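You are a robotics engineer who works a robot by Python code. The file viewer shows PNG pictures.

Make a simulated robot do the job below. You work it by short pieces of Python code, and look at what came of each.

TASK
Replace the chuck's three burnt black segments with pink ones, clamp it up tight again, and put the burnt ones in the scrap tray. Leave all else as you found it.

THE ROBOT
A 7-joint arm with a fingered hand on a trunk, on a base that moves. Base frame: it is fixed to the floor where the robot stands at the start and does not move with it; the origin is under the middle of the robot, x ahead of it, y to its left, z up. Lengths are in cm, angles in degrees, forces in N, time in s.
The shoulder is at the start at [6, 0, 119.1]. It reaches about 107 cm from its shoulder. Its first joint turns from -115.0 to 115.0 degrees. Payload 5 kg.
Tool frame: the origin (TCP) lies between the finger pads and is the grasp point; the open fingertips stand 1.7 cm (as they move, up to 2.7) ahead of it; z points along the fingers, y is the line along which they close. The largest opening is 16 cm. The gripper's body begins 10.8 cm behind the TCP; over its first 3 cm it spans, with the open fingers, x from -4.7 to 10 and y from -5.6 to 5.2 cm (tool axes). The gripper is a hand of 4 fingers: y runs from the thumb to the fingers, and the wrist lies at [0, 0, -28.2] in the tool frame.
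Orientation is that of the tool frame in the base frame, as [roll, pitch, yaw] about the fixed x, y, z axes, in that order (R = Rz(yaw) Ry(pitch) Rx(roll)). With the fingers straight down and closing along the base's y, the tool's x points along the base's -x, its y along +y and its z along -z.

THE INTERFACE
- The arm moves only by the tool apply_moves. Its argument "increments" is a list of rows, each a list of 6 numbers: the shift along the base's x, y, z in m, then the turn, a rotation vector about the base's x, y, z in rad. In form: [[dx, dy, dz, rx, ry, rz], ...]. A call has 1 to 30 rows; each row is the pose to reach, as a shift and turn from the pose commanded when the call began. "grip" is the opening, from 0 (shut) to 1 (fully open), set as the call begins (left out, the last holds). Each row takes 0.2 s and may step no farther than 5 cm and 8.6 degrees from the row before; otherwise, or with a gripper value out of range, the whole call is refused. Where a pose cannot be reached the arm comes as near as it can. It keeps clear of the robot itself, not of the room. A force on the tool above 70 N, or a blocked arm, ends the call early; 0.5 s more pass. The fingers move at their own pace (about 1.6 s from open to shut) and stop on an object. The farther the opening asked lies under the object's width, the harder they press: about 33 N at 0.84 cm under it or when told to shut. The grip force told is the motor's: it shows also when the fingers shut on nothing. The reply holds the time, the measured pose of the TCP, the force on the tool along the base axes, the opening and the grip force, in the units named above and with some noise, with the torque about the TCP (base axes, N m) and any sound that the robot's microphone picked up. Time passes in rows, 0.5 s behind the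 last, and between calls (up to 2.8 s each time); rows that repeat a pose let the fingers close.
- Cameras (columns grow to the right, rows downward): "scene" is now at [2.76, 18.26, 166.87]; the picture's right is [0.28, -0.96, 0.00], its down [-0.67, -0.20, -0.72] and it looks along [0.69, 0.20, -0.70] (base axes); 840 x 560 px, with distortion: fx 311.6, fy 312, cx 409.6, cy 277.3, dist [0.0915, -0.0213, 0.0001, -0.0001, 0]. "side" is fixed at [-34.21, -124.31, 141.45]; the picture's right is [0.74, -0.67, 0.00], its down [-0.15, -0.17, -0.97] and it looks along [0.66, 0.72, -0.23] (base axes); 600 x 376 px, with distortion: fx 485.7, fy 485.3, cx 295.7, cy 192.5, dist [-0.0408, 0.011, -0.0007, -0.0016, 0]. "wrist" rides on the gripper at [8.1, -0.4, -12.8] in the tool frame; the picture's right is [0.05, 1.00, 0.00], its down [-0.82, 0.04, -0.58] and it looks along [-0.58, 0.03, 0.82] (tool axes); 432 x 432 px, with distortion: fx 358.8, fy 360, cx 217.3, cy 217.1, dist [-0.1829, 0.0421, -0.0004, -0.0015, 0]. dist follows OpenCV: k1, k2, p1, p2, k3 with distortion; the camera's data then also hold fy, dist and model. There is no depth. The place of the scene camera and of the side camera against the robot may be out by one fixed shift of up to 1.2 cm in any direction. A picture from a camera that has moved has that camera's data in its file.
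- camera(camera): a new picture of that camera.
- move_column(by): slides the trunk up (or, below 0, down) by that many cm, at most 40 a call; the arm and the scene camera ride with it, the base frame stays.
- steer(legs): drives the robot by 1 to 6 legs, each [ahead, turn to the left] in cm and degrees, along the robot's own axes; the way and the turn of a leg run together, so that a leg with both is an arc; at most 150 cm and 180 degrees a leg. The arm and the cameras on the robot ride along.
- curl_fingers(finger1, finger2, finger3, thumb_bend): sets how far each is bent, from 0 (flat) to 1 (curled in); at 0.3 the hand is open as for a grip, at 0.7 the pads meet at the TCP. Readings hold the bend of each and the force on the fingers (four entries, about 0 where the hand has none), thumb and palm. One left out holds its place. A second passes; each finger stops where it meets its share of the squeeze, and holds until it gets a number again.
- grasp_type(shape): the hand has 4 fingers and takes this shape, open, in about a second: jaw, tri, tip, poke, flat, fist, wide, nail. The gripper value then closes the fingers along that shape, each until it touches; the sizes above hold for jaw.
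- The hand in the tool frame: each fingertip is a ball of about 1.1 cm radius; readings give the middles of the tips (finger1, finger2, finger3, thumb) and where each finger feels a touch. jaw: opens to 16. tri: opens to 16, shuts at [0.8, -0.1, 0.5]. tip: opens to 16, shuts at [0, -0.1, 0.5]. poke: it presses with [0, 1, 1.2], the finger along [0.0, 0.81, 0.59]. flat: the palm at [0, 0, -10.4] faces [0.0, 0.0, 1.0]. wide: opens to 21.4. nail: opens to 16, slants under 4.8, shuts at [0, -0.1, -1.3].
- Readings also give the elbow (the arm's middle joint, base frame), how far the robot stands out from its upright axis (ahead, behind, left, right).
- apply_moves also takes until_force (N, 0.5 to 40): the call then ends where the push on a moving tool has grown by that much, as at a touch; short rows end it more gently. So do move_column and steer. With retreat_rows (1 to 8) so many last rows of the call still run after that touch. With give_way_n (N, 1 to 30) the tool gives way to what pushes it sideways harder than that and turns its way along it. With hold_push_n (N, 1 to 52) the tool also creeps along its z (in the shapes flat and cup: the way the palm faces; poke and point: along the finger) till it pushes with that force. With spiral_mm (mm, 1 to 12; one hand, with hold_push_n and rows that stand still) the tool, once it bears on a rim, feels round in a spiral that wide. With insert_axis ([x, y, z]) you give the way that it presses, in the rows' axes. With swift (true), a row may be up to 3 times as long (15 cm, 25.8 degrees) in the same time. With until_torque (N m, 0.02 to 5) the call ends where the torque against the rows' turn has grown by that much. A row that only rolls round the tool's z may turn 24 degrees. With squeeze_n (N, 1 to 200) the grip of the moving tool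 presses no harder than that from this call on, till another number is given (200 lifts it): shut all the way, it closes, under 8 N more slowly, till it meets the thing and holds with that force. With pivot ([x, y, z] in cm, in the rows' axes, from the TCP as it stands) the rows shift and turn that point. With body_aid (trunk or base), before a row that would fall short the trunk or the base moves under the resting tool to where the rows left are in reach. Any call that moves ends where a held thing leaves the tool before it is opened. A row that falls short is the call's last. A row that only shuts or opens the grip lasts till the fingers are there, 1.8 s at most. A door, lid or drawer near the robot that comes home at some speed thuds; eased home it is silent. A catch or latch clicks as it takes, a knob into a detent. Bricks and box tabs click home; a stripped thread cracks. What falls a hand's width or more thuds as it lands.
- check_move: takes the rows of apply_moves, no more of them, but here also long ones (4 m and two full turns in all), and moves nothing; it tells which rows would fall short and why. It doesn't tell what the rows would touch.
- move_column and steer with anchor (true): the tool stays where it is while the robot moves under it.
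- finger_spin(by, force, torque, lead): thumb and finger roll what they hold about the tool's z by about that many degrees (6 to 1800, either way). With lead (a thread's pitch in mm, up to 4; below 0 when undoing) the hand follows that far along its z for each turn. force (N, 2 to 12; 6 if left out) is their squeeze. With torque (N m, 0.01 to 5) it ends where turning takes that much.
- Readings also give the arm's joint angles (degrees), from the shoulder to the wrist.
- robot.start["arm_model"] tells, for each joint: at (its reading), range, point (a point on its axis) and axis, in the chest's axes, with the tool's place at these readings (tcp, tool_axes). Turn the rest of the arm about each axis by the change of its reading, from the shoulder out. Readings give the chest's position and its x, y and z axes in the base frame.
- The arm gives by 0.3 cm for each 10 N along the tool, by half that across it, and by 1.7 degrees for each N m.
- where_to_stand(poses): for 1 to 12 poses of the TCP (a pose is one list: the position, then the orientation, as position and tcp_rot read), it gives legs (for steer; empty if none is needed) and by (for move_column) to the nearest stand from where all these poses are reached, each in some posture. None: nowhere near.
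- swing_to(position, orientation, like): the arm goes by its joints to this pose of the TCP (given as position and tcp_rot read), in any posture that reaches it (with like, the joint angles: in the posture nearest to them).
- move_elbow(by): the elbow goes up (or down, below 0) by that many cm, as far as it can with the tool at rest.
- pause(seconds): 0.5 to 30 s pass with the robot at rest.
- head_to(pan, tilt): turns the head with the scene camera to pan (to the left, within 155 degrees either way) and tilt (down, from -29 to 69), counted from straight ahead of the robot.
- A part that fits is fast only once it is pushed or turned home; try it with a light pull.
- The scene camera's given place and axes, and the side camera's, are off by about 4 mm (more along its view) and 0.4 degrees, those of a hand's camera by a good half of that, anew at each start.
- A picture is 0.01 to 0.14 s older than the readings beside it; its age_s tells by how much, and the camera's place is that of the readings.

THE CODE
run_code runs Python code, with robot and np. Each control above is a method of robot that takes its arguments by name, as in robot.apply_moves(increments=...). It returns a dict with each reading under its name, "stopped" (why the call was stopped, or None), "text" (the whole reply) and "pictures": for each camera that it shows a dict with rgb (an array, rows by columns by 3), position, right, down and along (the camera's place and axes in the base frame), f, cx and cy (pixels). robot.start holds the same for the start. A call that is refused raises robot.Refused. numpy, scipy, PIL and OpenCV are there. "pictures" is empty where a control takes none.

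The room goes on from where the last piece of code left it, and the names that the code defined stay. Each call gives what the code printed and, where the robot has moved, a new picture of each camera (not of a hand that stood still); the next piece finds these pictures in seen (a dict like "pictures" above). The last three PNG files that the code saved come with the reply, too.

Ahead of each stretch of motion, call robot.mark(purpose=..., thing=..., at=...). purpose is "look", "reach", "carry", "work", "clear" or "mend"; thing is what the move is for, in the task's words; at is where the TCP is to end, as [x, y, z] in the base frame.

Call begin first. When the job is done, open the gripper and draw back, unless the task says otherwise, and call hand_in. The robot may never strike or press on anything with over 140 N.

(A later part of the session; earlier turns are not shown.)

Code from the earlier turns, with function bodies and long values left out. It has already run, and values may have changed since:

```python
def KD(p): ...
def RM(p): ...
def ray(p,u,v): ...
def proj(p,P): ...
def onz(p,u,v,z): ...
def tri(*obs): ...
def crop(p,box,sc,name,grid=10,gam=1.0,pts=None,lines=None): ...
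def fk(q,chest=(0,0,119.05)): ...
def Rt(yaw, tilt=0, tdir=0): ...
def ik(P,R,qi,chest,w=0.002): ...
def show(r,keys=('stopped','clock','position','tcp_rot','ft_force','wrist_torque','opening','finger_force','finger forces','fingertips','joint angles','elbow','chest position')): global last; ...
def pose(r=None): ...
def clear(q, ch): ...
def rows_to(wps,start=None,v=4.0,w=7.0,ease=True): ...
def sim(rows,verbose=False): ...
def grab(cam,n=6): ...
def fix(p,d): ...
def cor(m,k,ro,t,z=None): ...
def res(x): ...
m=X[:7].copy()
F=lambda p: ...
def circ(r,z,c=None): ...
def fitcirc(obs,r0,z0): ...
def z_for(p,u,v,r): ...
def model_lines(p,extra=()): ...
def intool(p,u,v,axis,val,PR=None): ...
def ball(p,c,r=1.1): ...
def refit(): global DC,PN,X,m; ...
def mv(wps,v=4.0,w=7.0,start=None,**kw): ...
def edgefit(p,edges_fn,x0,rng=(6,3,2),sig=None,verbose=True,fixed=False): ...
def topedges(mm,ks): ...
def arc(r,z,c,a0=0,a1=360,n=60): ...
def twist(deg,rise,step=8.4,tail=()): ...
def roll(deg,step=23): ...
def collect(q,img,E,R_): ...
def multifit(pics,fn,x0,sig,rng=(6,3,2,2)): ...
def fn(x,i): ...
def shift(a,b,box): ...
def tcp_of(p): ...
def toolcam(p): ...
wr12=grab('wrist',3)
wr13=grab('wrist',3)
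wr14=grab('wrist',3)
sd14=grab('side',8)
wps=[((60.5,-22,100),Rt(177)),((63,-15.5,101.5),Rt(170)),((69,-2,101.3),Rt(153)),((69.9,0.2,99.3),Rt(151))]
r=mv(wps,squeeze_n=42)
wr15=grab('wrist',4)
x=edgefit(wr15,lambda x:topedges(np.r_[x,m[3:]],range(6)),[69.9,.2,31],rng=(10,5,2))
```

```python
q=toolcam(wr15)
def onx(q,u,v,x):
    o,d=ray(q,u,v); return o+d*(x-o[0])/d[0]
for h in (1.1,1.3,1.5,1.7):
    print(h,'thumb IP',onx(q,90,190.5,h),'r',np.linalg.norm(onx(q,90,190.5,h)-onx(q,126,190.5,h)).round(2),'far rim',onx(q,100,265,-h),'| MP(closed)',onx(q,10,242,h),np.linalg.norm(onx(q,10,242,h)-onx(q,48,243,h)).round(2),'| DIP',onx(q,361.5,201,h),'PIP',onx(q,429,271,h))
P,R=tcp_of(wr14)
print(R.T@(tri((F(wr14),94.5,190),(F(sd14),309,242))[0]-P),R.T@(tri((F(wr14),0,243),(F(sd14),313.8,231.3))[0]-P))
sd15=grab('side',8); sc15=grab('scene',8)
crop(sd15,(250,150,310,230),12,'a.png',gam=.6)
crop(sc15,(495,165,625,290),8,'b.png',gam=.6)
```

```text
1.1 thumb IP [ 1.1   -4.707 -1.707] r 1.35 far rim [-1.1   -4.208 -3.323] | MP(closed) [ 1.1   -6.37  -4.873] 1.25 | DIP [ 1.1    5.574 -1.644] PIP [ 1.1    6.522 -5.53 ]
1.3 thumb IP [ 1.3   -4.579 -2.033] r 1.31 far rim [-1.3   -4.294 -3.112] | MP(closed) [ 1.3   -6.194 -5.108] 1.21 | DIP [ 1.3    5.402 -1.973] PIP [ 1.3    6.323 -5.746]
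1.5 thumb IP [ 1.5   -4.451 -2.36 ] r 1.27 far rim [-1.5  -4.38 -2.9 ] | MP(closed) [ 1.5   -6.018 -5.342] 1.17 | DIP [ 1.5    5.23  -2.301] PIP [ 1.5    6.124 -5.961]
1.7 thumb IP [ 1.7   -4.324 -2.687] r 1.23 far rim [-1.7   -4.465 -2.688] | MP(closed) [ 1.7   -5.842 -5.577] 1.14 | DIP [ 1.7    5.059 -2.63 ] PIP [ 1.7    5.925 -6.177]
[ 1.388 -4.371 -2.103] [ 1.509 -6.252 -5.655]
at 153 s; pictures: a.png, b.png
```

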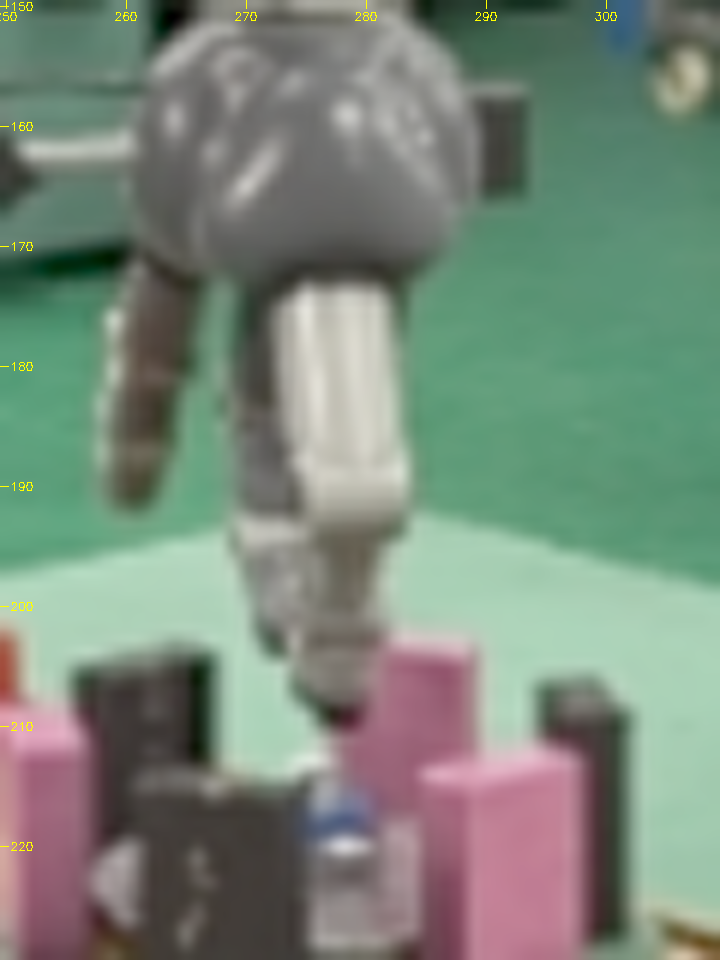

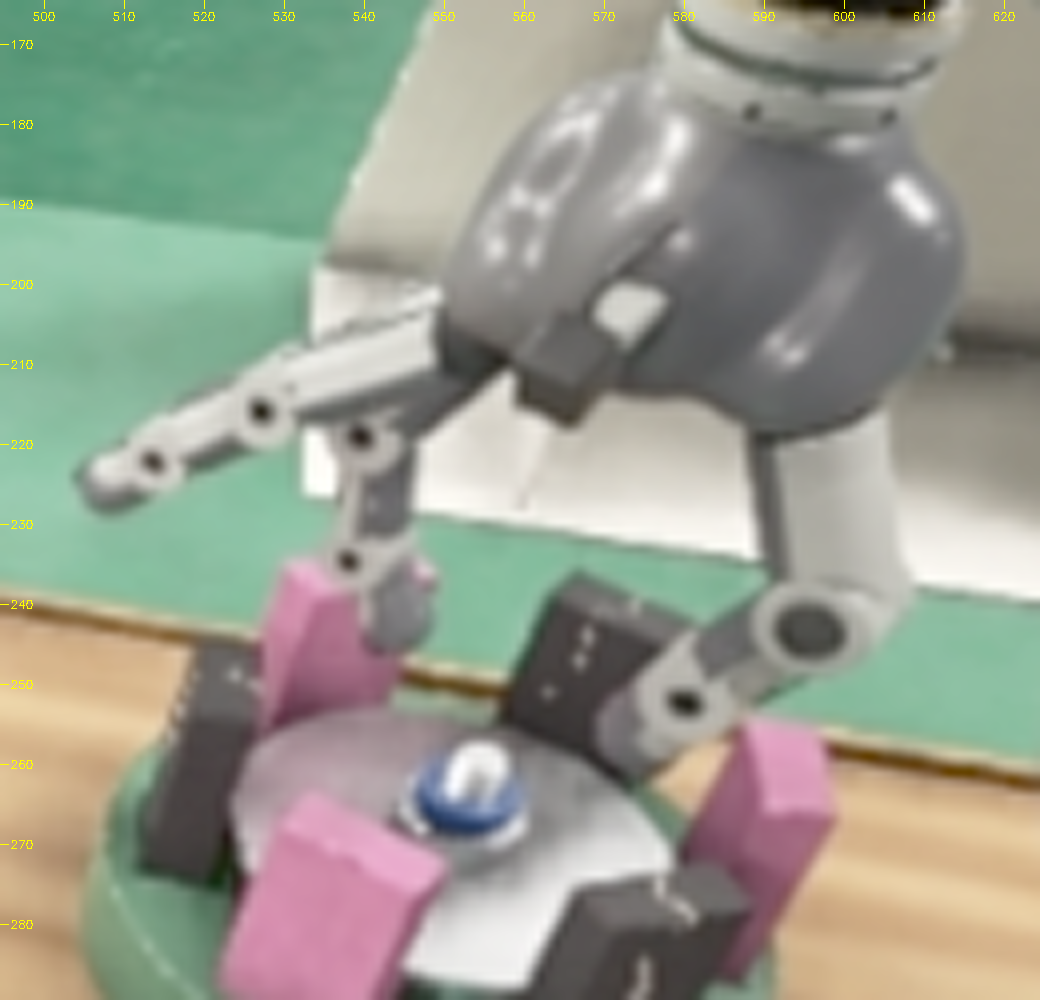

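```python
robot.mark(purpose='reach',thing="the chuck's clamp disc (by its hub)",at=[69.9,0.15,93.7])
rows=[[.0013*min(1,t*2),.0002,-.054*t,0,0,float(np.radians(-.6)*min(1,t*2))] for t in (.25,.5,.7,.85,.94,1)]
r=show(robot.apply_moves(increments=rows,until_force=3))
wr16=grab('wrist',3); print(tcp_of(wr16)[0])
if not r['stopped']:
    r=show(robot.curl_fingers(finger1=0,finger2=0.7,finger3=0,thumb_bend=0.7)); print(r['bend'])
    wr17=grab('wrist',3); print(tcp_of(wr17)[0])
    crop(wr17,(110,110,330,260),5,'a.png',gam=.7)
```

```text
stopped: None | clock: 155.7 | position: [70.09, 0.13, 93.8] | tcp_rot: [179.8, 0.0, 150.4] | ft_force: [0.4, 0.6, 0.6] | wrist_torque: [-0.02, 0.0, 0.01] | opening: 15.33 | finger_force: 0.1 | finger forces: [0.1, 0.1, 0.1, 0.1, 0.0, 0.0] | fingertips: [[3.02, 12.58, -1.65], [0.0, 3.86, 0.73], [-2.97, 12.57, -1.45], [0.1, -3.75, 0.42]] | joint angles: [3.3, 34.3, 5.4, 71.4, -29.1, 88.5, -84.4] | elbow: [31.04, -1.23, 128.58] | chest position: [-0.06, 0.07, 99.13]
   >> ["joints allow a turn about the tool's z of: [340.0, -100.0]"]
[69.857  0.134 93.851]
stopped: None | clock: 156.9 | position: [69.8, -0.41, 94.08] | tcp_rot: [-179.9, 0.0, 150.0] | ft_force: [-8.5, -9.9, 3.9] | wrist_torque: [0.06, 0.0, -0.01] | opening: 13.65 | finger_force: 20.2 | finger forces: [0.0, 15.4, 0.0, 0.0, 24.2, 0.0] | fingertips: [[3.02, 12.58, -1.65], [0.03, 3.36, 1.15], [-2.97, 12.57, -1.45], [0.01, -2.1, 0.72]] | joint angles: [3.5, 34.0, 5.2, 71.6, -29.3, 88.7, -84.4] | elbow: [31.08, -1.16, 128.88] | chest position: [-0.1, -0.03, 99.03]
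   >> ['mean force: [-3.86, -4.61, 2.15]', 'touch: [-, [-0.02, 2.79, 1.29], -, [-0.07, -1.14, 1.01]]']
[0.01, 0.57, 0.0, 0.69]
[69.48  -0.415 94.083]
at 157 s; pictures: scene, wrist, side, a.png
```

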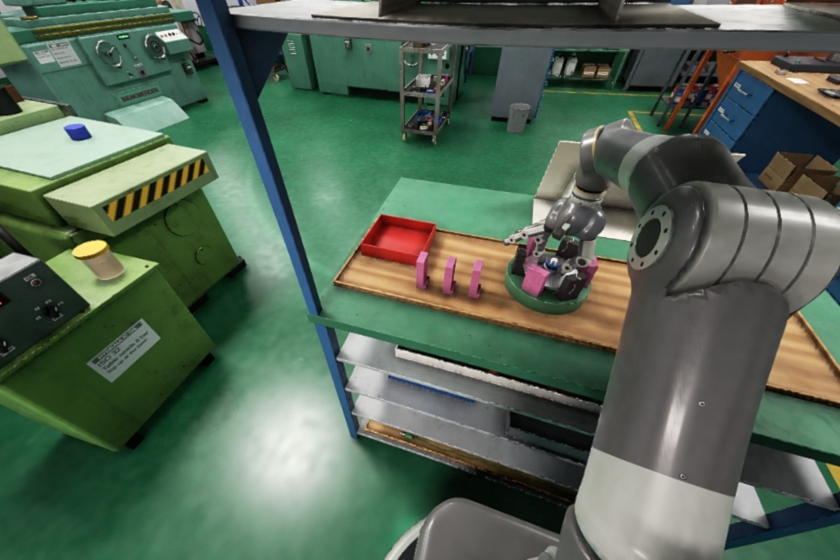

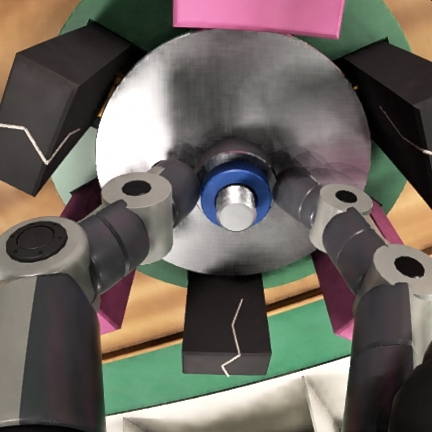

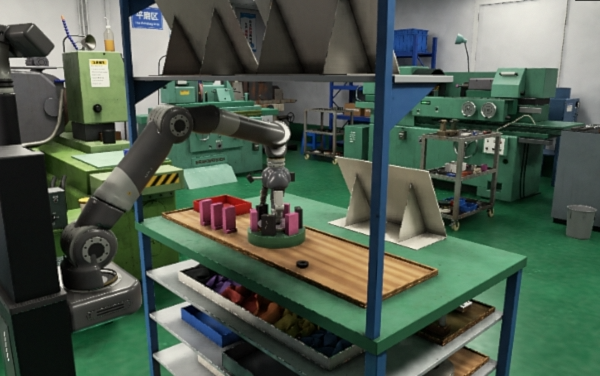

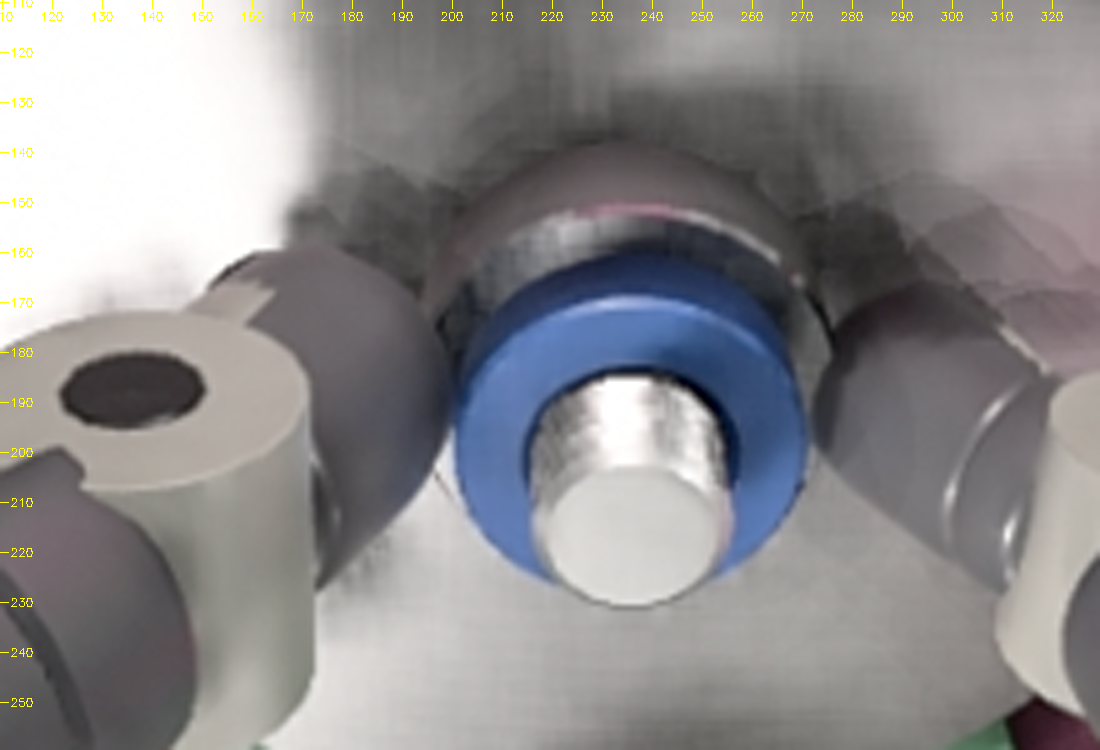

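```python
y=edgefit(wr17,lambda y:[arc(6.6,y[2],y)],[69.9,.3,91.9],rng=(10,4,2))
x=edgefit(wr17,lambda x:topedges(np.r_[x,m[3:]],range(6)),[y[0],y[1],30.3],rng=(10,5,2))
robot.mark(purpose='work',thing="the clamp disc (ease the side load)",at=[69.55,-0.4,94.0])
r=show(robot.apply_moves(increments=[[-.0037,-.0055,0.0015,0,0,0]]*4)); print(r['bend'])
wr18=grab('wrist',3); print(tcp_of(wr18)[0])
y=edgefit(wr18,lambda y:[arc(6.6,y[2],y)],[69.9,.3,91.9],rng=(10,4,2))
x=edgefit(wr18,lambda x:topedges(np.r_[x,m[3:]],range(6)),[y[0],y[1],30.3],rng=(10,5,2))
crop(wr18,(110,110,330,260),5,'a.png',gam=.7)
```

```text
edgefit [69.953  0.306 91.937] n 46 / 59 med 0.35
edgefit [69.914  0.296 30.356] n 93 / 192 med 0.37
stopped: stopped in row 2: the held thing left the tool; the commanded pose is now the measured one | clock: 157.8 | position: [69.71, -0.32, 94.52] | tcp_rot: [-179.8, 0.3, 150.2] | ft_force: [-0.6, 2.1, 6.4] | wrist_torque: [0.03, 0.0, 0.04] | opening: 13.24 | finger_force: 10.1 | finger forces: [0.0, 8.9, 0.1, 0.0, 10.9, 0.0] | fingertips: [[3.02, 12.58, -1.65], [-0.03, 3.29, 1.11], [-2.97, 12.57, -1.45], [0.0, -1.55, 0.56]] | joint angles: [3.6, 33.7, 5.2, 71.5, -29.4, 89.1, -84.8] | elbow: [30.66, -1.19, 129.09] | chest position: [0.01, 0.02, 99.13]
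   >> ['touch: [-, [-0.13, 2.47, 1.42], -, [-0.13, -0.98, 1.0]]', "joints allow a turn about the tool's z of: [340.0, -100.0]"]
[0.01, 0.58, 0.0, 0.7]
[69.619 -0.401 94.578]
edgefit [70.046  0.17  91.982] n 44 / 59 med 0.23
edgefit [70.044  0.197 30.4  ] n 96 / 192 med 0.24
at 158 s; pictures: scene, wrist, side, a.png
```

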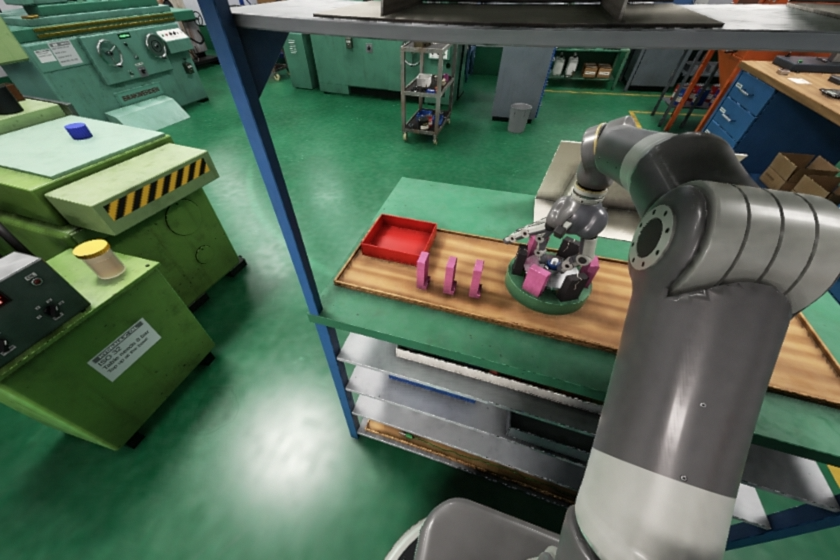

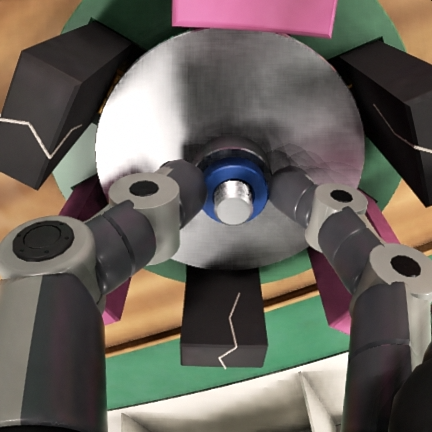

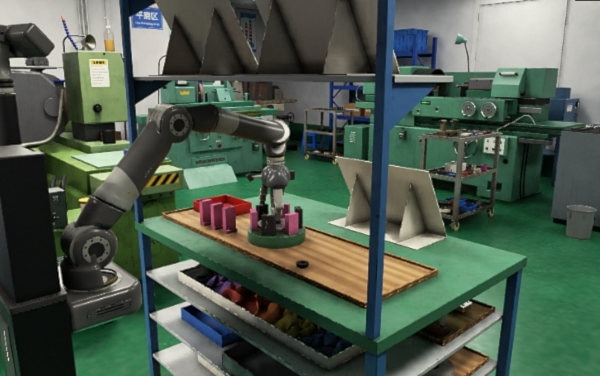

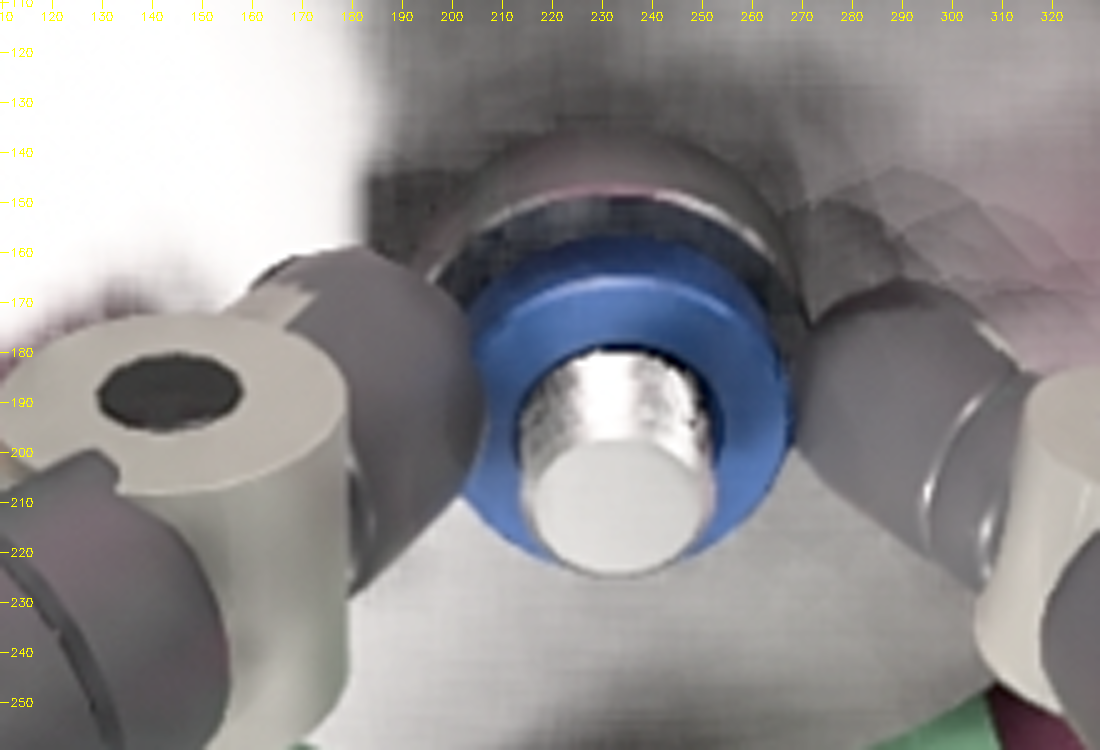

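```python
robot.mark(purpose='mend',thing="the clamp disc (grip the hub lower)",at=[70.0,0.18,93.3])
r=show(robot.apply_moves(increments=[[0,0,0,0,0,0]]*2+[[.002,.003,0,0,0,0],[.0037,.0057,0,0,0,0],[.0037,.0057,0,0,0,0]],grip=0.3,squeeze_n=15))
wr19=grab('wrist',3); P=tcp_of(wr19)[0]; print(P)
y=edgefit(wr19,lambda y:[arc(6.6,y[2],y)],[69.95,.2,91.9],rng=(10,4,2))
d=(y[:2]-P[:2])/100; print(d)
r=show(robot.apply_moves(increments=[[d[0],d[1],-z/100,0,0,0] for z in (.4,.7,.9,1.1,1.25,1.4,1.55)],until_force=2.5))
wr20=grab('wrist',3); print(tcp_of(wr20)[0])
y=edgefit(wr20,lambda y:[arc(6.6,y[2],y)],[69.95,.2,91.9],rng=(10,4,2))
crop(wr20,(110,110,330,260),5,'a.png',gam=.7)
```

```text
stopped: None | clock: 159.3 | position: [70.04, -0.03, 94.28] | tcp_rot: [-179.8, 0.2, 150.1] | ft_force: [-0.6, 0.2, 0.0] | wrist_torque: [0.0, 0.04, -0.02] | opening: 5.03 | finger_force: 0.1 | finger forces: [0.0, 0.0, 0.1, 0.0, 0.0, 0.0] | fingertips: [[2.95, 12.45, -1.44], [-0.02, 3.58, 0.67], [-2.99, 12.35, -1.27], [0.0, -3.84, 0.42]] | joint angles: [3.1, 34.3, 5.2, 71.0, -29.6, 89.2, -84.3] | elbow: [30.93, -0.86, 128.49] | chest position: [0.04, 0.01, 99.13]
   >> ["joints allow a turn about the tool's z of: [340.0, -100.0]"]
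[69.878  0.032 94.24 ]
edgefit [70.046  0.23  92.031] n 48 / 59 med 0.28
[0.002 0.002]
stopped: stopped in row 3: the force on the tool changed by as much as was asked; the commanded pose now lies on the row's line, as far along as the tool got | clock: 160.5 | position: [70.28, 0.24, 93.64] | tcp_rot: [-179.8, 0.2, 150.1] | ft_force: [0.3, -0.1, 0.4] | wrist_torque: [0.01, -0.02, 0.03] | opening: 4.8 | finger_force: 0.0 | finger forces: [0.0, 0.9, 0.0, 0.0, 0.0, 0.0] | fingertips: [[2.95, 12.45, -1.44], [-0.02, 3.41, 0.71], [-2.94, 12.24, -1.18], [0.01, -3.71, 0.41]] | joint angles: [2.9, 34.9, 5.3, 70.8, -29.4, 88.7, -83.8] | elbow: [31.2, -0.61, 128.48] | chest position: [0.04, 0.01, 99.13]
   >> ['touch: [-, [0.14, 3.41, 1.83], -, -]', "joints allow a turn about the tool's z of: [340.0, -100.0]"]
[70.339  0.26  93.582]
edgefit [70.246  0.212 91.86 ] n 47 / 59 med 0.31
at 160 s; pictures: scene, wrist, side, a.png
```

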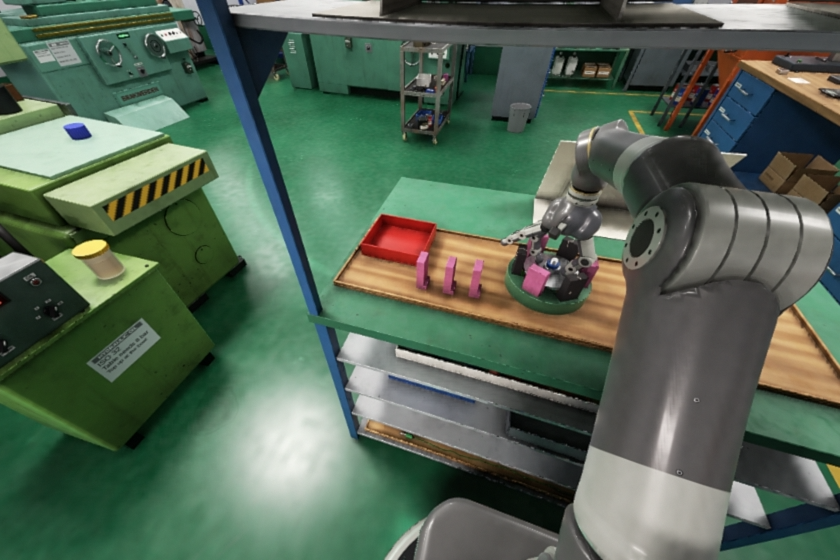

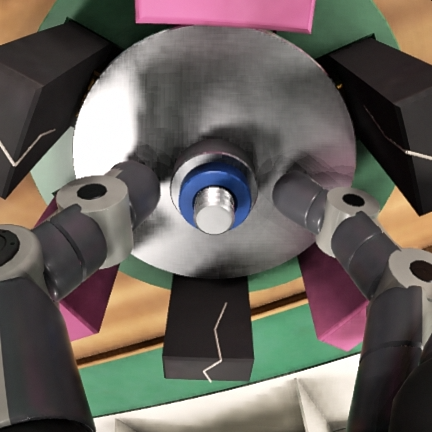

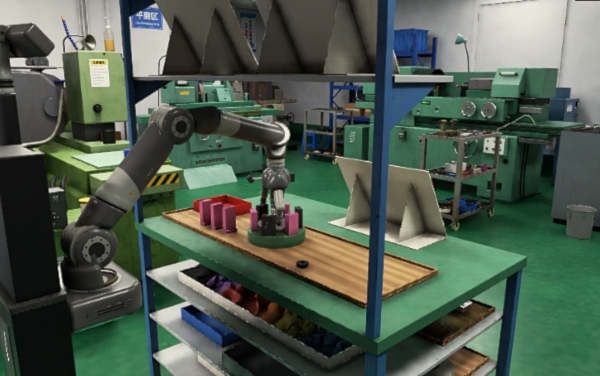

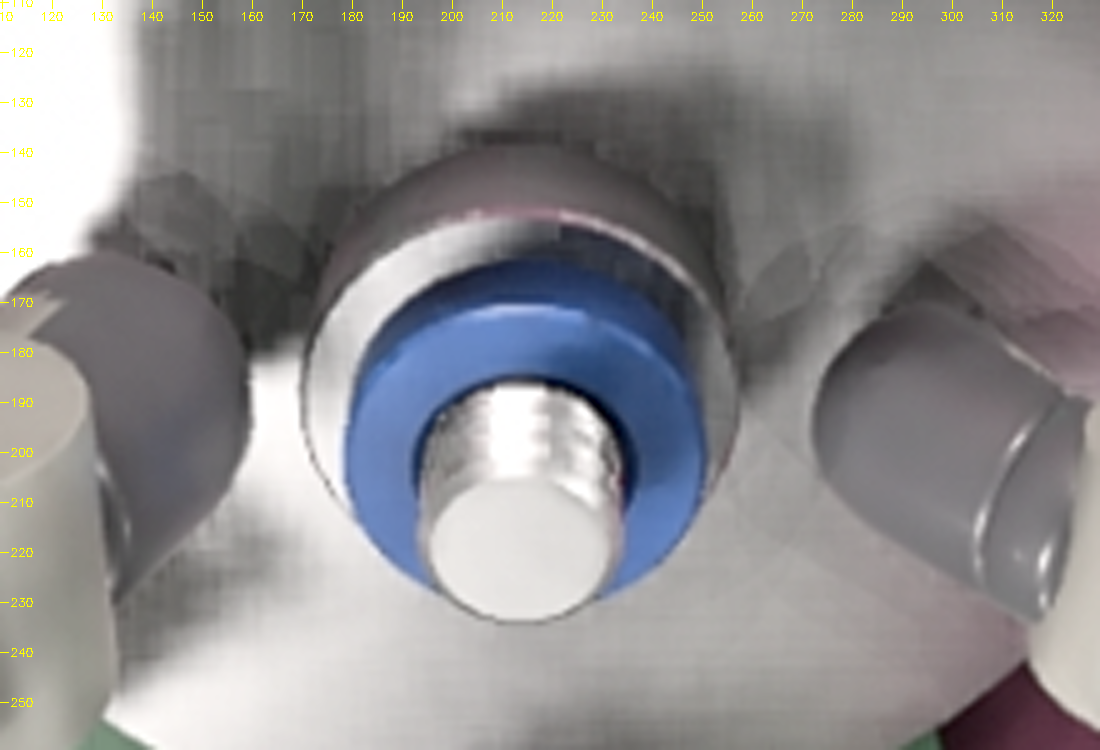

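```python
robot.mark(purpose='reach',thing="the chuck's clamp disc (by its hub)",at=[70.15,0.2,93.3])
a=np.array([0.866,-0.5,0])*np.radians(2.4)
r=show(robot.apply_moves(increments=[[-.0005,-.0003,-.0015,*(a*.6)],[-.0008,-.0004,-.0033,*a],[-.0008,-.0004,-.0033,*a]]))
r=show(robot.apply_moves(increments=[[0,0,0,0,0,0]]*3,grip=0.0,squeeze_n=18))
wr21=grab('wrist',3); print(tcp_of(wr21)[0])
y=edgefit(wr21,lambda y:[arc(6.6,y[2],y)],[70.1,.2,91.9],rng=(10,4,2))
crop(wr21,(110,110,330,260),5,'a.png',gam=.7)
sd21=grab('side',8); crop(sd21,(245,175,310,250),12,'b.png',gam=.6)
```

```text
stopped: None | clock: 161.2 | position: [70.26, 0.15, 93.67] | tcp_rot: [178.2, 0.4, 150.0] | ft_force: [1.4, -0.2, 7.7] | wrist_torque: [-0.27, 0.17, -0.01] | opening: 4.72 | finger_force: 0.1 | finger forces: [0.1, 0.0, 0.0, 0.0, 8.6, 0.0] | fingertips: [[2.95, 12.45, -1.44], [-0.02, 3.41, 0.71], [-2.94, 12.24, -1.18], [-0.01, -3.6, 0.36]] | joint angles: [4.3, 33.9, 5.9, 72.5, -27.1, 86.2, -83.9] | elbow: [30.86, -1.57, 129.25] | chest position: [-0.02, -0.01, 99.14]
   >> ['touch: [-, -, -, [0.43, -4.01, 1.76]]', "joints allow a turn about the tool's z of: [340.0, -100.0]"]
stopped: None | clock: 162.8 | position: [70.26, 0.14, 93.64] | tcp_rot: [178.2, 0.3, 150.0] | ft_force: [-0.5, -1.4, 7.6] | wrist_torque: [-0.18, 0.15, -0.04] | opening: 3.36 | finger_force: 17.9 | finger forces: [0.0, 15.5, 0.1, 0.0, 22.4, 0.0] | fingertips: [[2.96, 11.68, -0.86], [0.0, 2.69, 0.64], [-3.04, 11.56, -0.79], [0.04, -2.82, 0.31]] | joint angles: [4.2, 33.9, 5.9, 72.4, -27.2, 86.4, -83.9] | elbow: [30.74, -1.36, 128.79] | chest position: [-0.0, 0.0, 99.13]
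   >> ['mean force: [-0.57, -0.83, 8.11]', 'touch: [-, [-0.02, 2.01, 0.64], -, [0.07, -2.14, 0.87]]', "joints allow a turn about the tool's z of: [340.0, -100.0]"]
[70.163  0.099 93.651]
edgefit [70.177  0.287 91.944] n 45 / 59 med 0.28
at 163 s; pictures: scene, wrist, side, a.png, b.png
```

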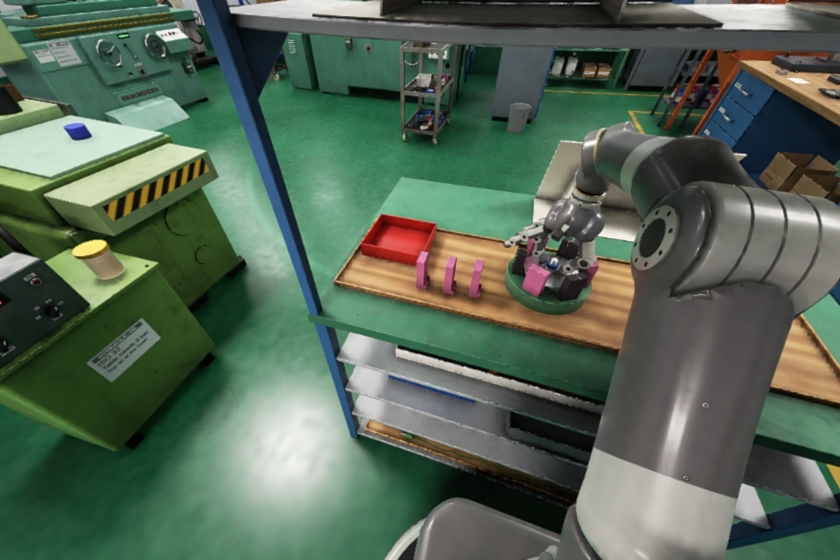

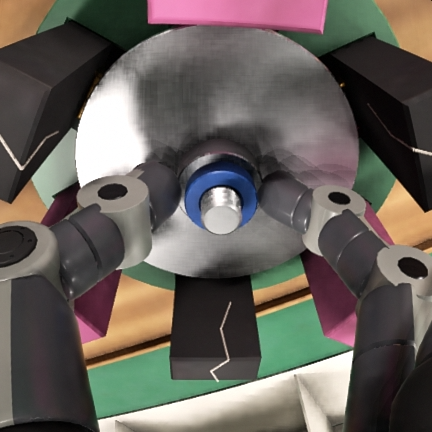

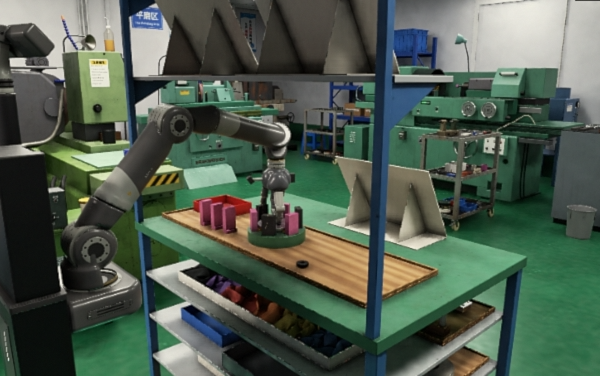

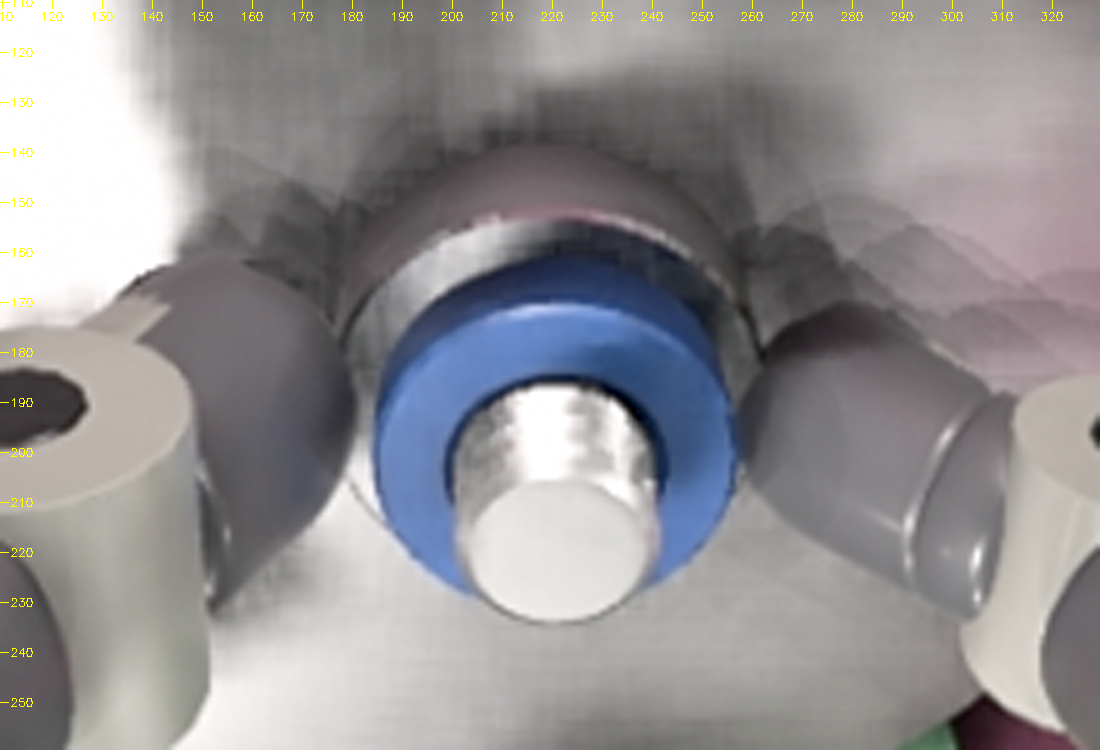

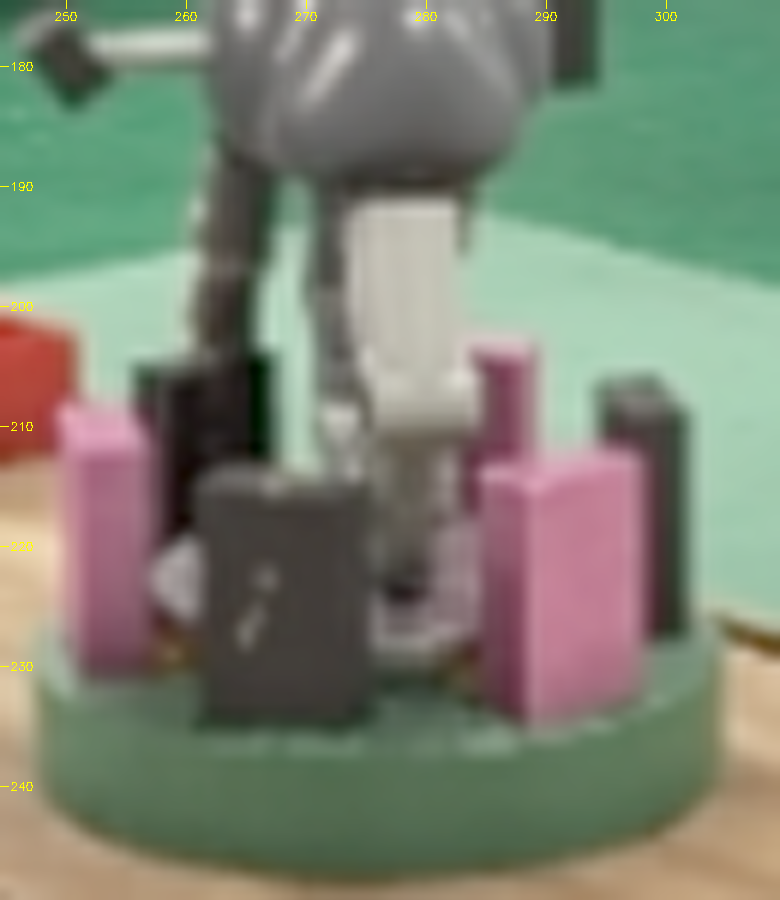

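```python
robot.mark(purpose='carry',thing="the clamp disc with its spacer, off the stud",at=[70.15,0.15,102.5])
r=show(robot.apply_moves(increments=[[0,0,z/100,0,0,0] for z in (.2,.5,.9,1.3,1.7,1.9,1.9,1.9)],until_force=28))
wr22=grab('wrist',3); print(tcp_of(wr22)[0])
y=edgefit(wr22,lambda y:[arc(6.6,y[2],y)],[70.1,.2,93.4],rng=(10,4,2))
sd22=grab('side',8); crop(sd22,(245,175,310,250),12,'b.png',gam=.6)
sc22=grab('scene',8); crop(sc22,(500,226,606,320),10,'a.png',gam=.6)
```

```text
stopped: None | clock: 164.6 | position: [70.3, 0.42, 95.35] | tcp_rot: [177.6, 0.1, 150.2] | ft_force: [2.0, 3.4, 1.8] | wrist_torque: [0.11, -0.04, 0.0] | opening: 1.87 | finger_force: 18.6 | finger forces: [0.9, 13.4, 0.8, 0.1, 10.5, 0.0] | fingertips: [[3.02, 9.73, 0.43], [0.04, 1.47, 0.38], [-3.01, 9.61, 0.4], [0.0, -1.64, 0.06]] | joint angles: [4.4, 33.3, 6.1, 71.0, -27.4, 88.7, -85.2] | elbow: [30.22, -1.53, 129.56] | chest position: [0.04, 0.03, 99.14]
   >> ['mean force: [1.8, 2.88, 1.63]', 'touch: [[2.64, 8.43, -1.05], [0.04, 1.18, 1.49], [-2.65, 8.34, -1.05], [-0.01, -1.45, 1.28]]', "joints allow a turn about the tool's z of: [340.0, -100.0]"]
[70.05   0.35  95.372]
edgefit [69.873  0.292 93.765] n 31 / 59 med 0.39
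at 165 s; pictures: scene, wrist, side, b.png, a.png
```

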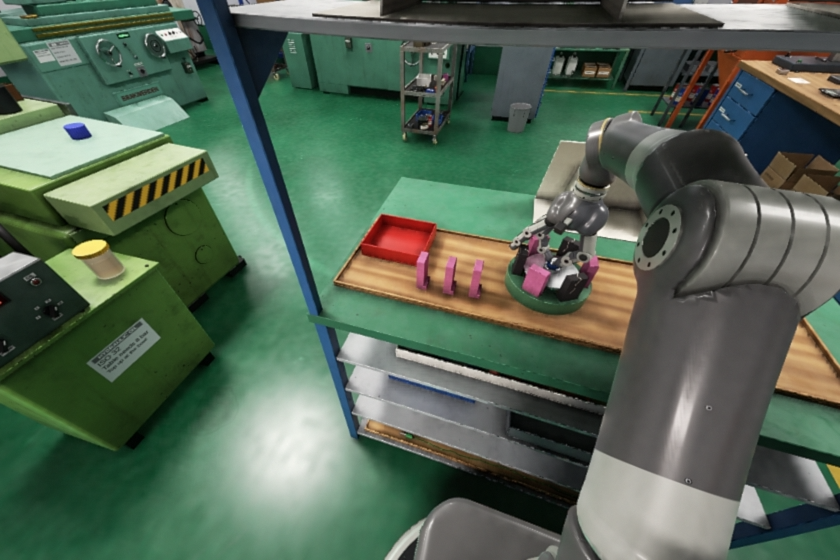

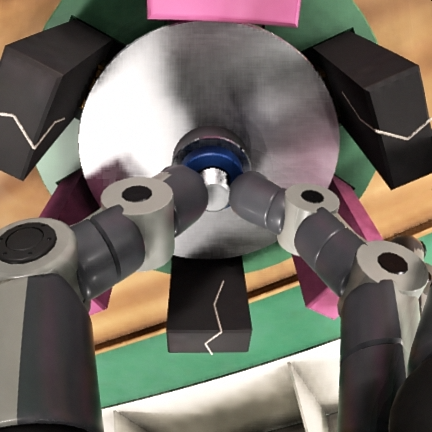

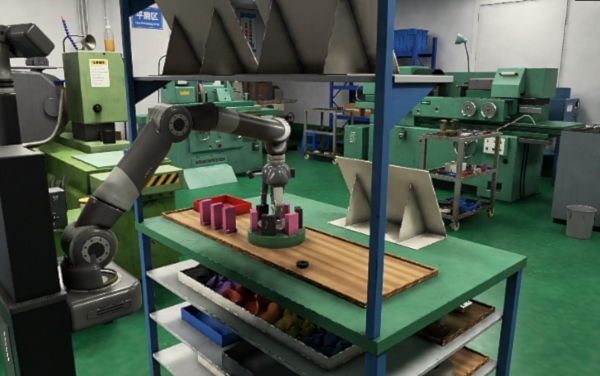

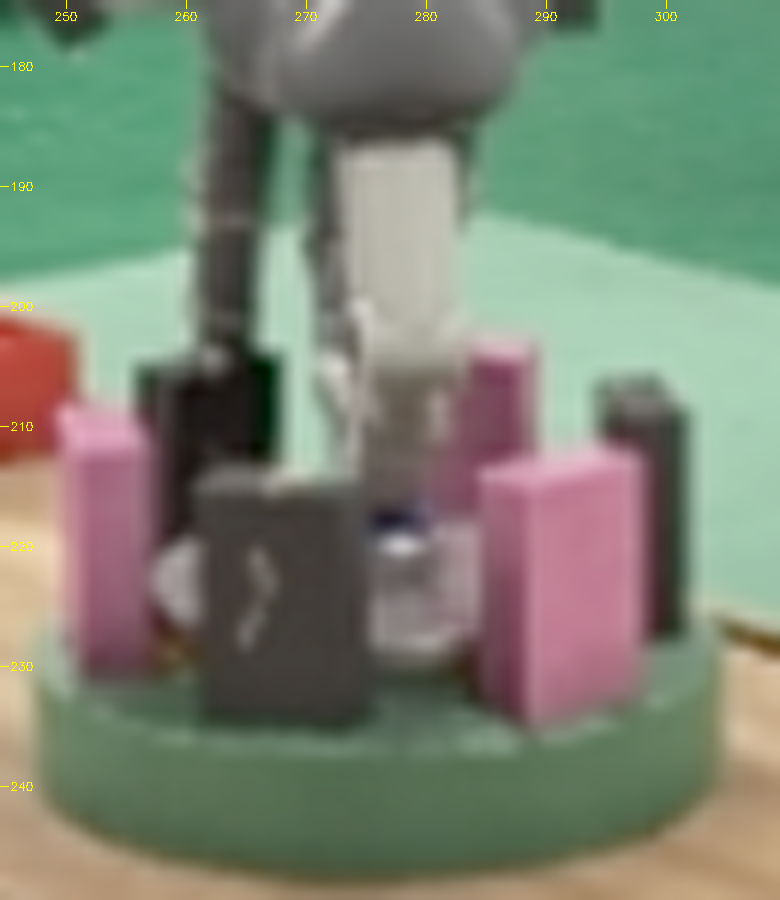

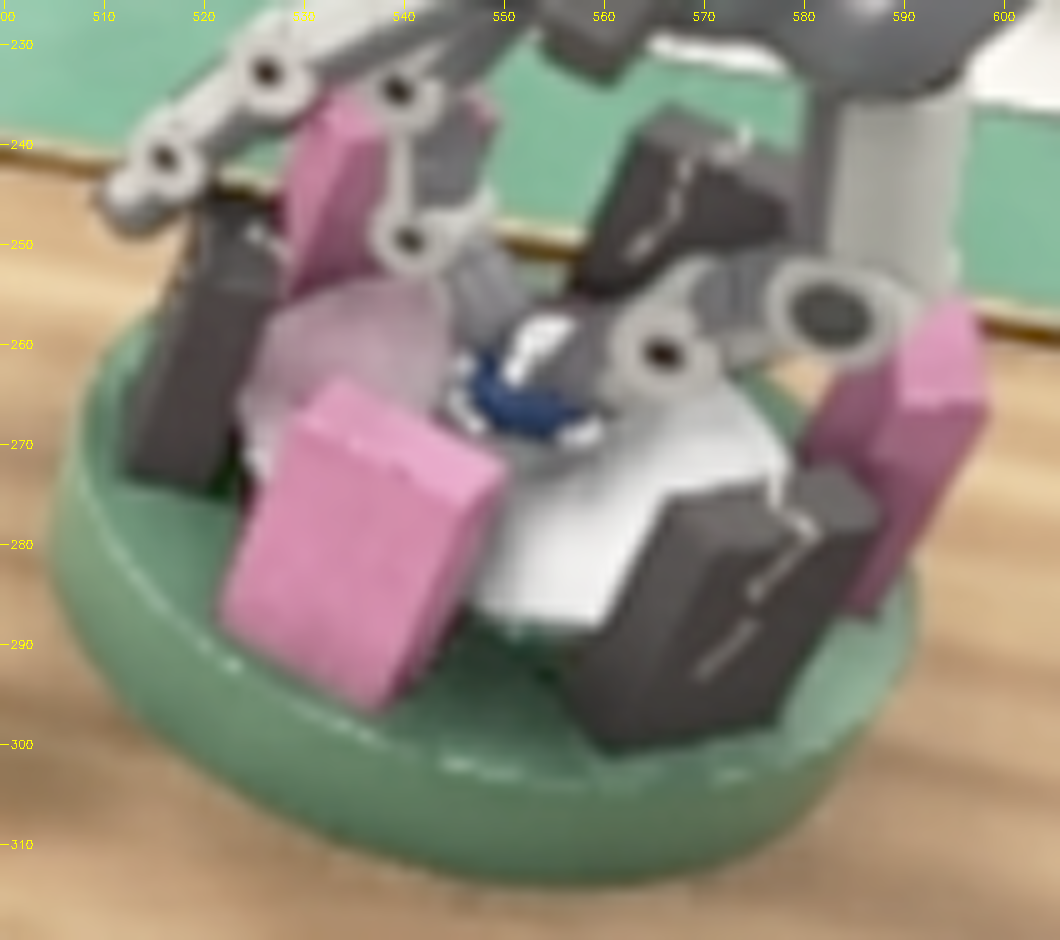

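```python
robot.mark(purpose='mend',thing="the clamp disc (change to the nail pinch)",at=[70.1,0.2,100.3])
rows=[[0,0,0,0,0,0]]*3+rows_to([((70.15,0.2,100.3),Rt(150.3))],v=2.2)
r=show(robot.apply_moves(increments=rows,grip=0.3))
r=show(robot.grasp_type(shape='nail'))
r=show(robot.apply_moves(increments=[[0,0,0,0,0,0]],grip=0.295)); print(r['bend'])
wr23=grab('wrist',4); sc23=grab('scene',8); print(tcp_of(wr23)[0])
y=edgefit(wr23,lambda y:[arc(6.6,y[2],y)],[70.1,.2,91.9],rng=(10,4,2))
x=edgefit(wr23,lambda x:topedges(np.r_[x,m[3:]],range(6)),[y[0],y[1],30.3],rng=(10,5,2))
crop(wr23,(40,100,400,300),3.5,'a.png',gam=.6)
crop(sc23,(495,165,625,290),8,'b.png',gam=.6)
```

```text
stopped: None | clock: 167.3 | position: [69.98, -0.09, 100.12] | tcp_rot: [-179.9, 0.1, 150.1] | ft_force: [0.4, 0.0, 0.2] | wrist_torque: [0.02, 0.04, 0.01] | opening: 4.88 | finger_force: 0.2 | finger forces: [0.0, 0.0, 0.0, 0.0, 0.0, 0.0] | fingertips: [[3.02, 12.19, -1.22], [0.0, 3.49, 0.54], [-3.05, 12.46, -1.51], [-0.01, -3.72, 0.37]] | joint angles: [2.8, 33.3, 4.8, 63.9, -33.5, 99.8, -89.3] | elbow: [30.69, -0.81, 129.09] | chest position: [0.05, 0.01, 99.13]
   >> ["joints allow a turn about the tool's z of: [340.0, -90.0]"]
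stopped: None | clock: 168.2 | position: [69.97, -0.07, 100.15] | tcp_rot: [-179.9, 0.1, 150.1] | ft_force: [0.5, -0.7, 0.2] | wrist_torque: [-0.01, 0.0, 0.01] | opening: 16.02 | finger_force: 0.0 | finger forces: [0.1, 0.0, 0.0, 0.0, 0.0, 0.0] | fingertips: [[2.96, 12.17, -1.11], [0.03, 8.93, 0.69], [-3.05, 12.46, -1.51], [0.04, -8.92, 0.58]] | joint angles: [2.8, 33.3, 4.8, 63.8, -33.5, 99.9, -89.3] | elbow: [30.69, -0.81, 129.09] | chest position: [0.04, 0.01, 99.13]
stopped: None | clock: 171.1 | position: [69.97, -0.07, 100.15] | tcp_rot: [-179.9, 0.1, 150.1] | ft_force: [-0.3, 0.4, -0.7] | wrist_torque: [0.01, -0.02, 0.01] | opening: 4.73 | finger_force: 0.0 | finger forces: [0.0, 0.1, 0.1, 0.0, 0.0, 0.0] | fingertips: [[2.98, 12.36, -1.35], [-0.01, 3.2, -1.23], [-2.97, 12.2, -1.3], [0.03, -3.69, -1.29]] | joint angles: [2.8, 33.3, 4.8, 63.8, -33.5, 99.9, -89.3] | elbow: [30.69, -0.81, 129.09] | chest position: [0.04, 0.01, 99.13]
   >> ['mean force: [-0.17, -0.03, 0.06]', "joints allow a turn about the tool's z of: [340.0, -90.0]"]
[0.02, 0.63, 0.03, 0.5]
[ 69.885  -0.133 100.221]
edgefit [70.042  0.147 92.003] n 56 / 59 med 0.2
edgefit [70.041  0.173 30.352] n 133 / 192 med 0.44
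at 171 s; pictures: scene, wrist, side, a.png, b.png
```

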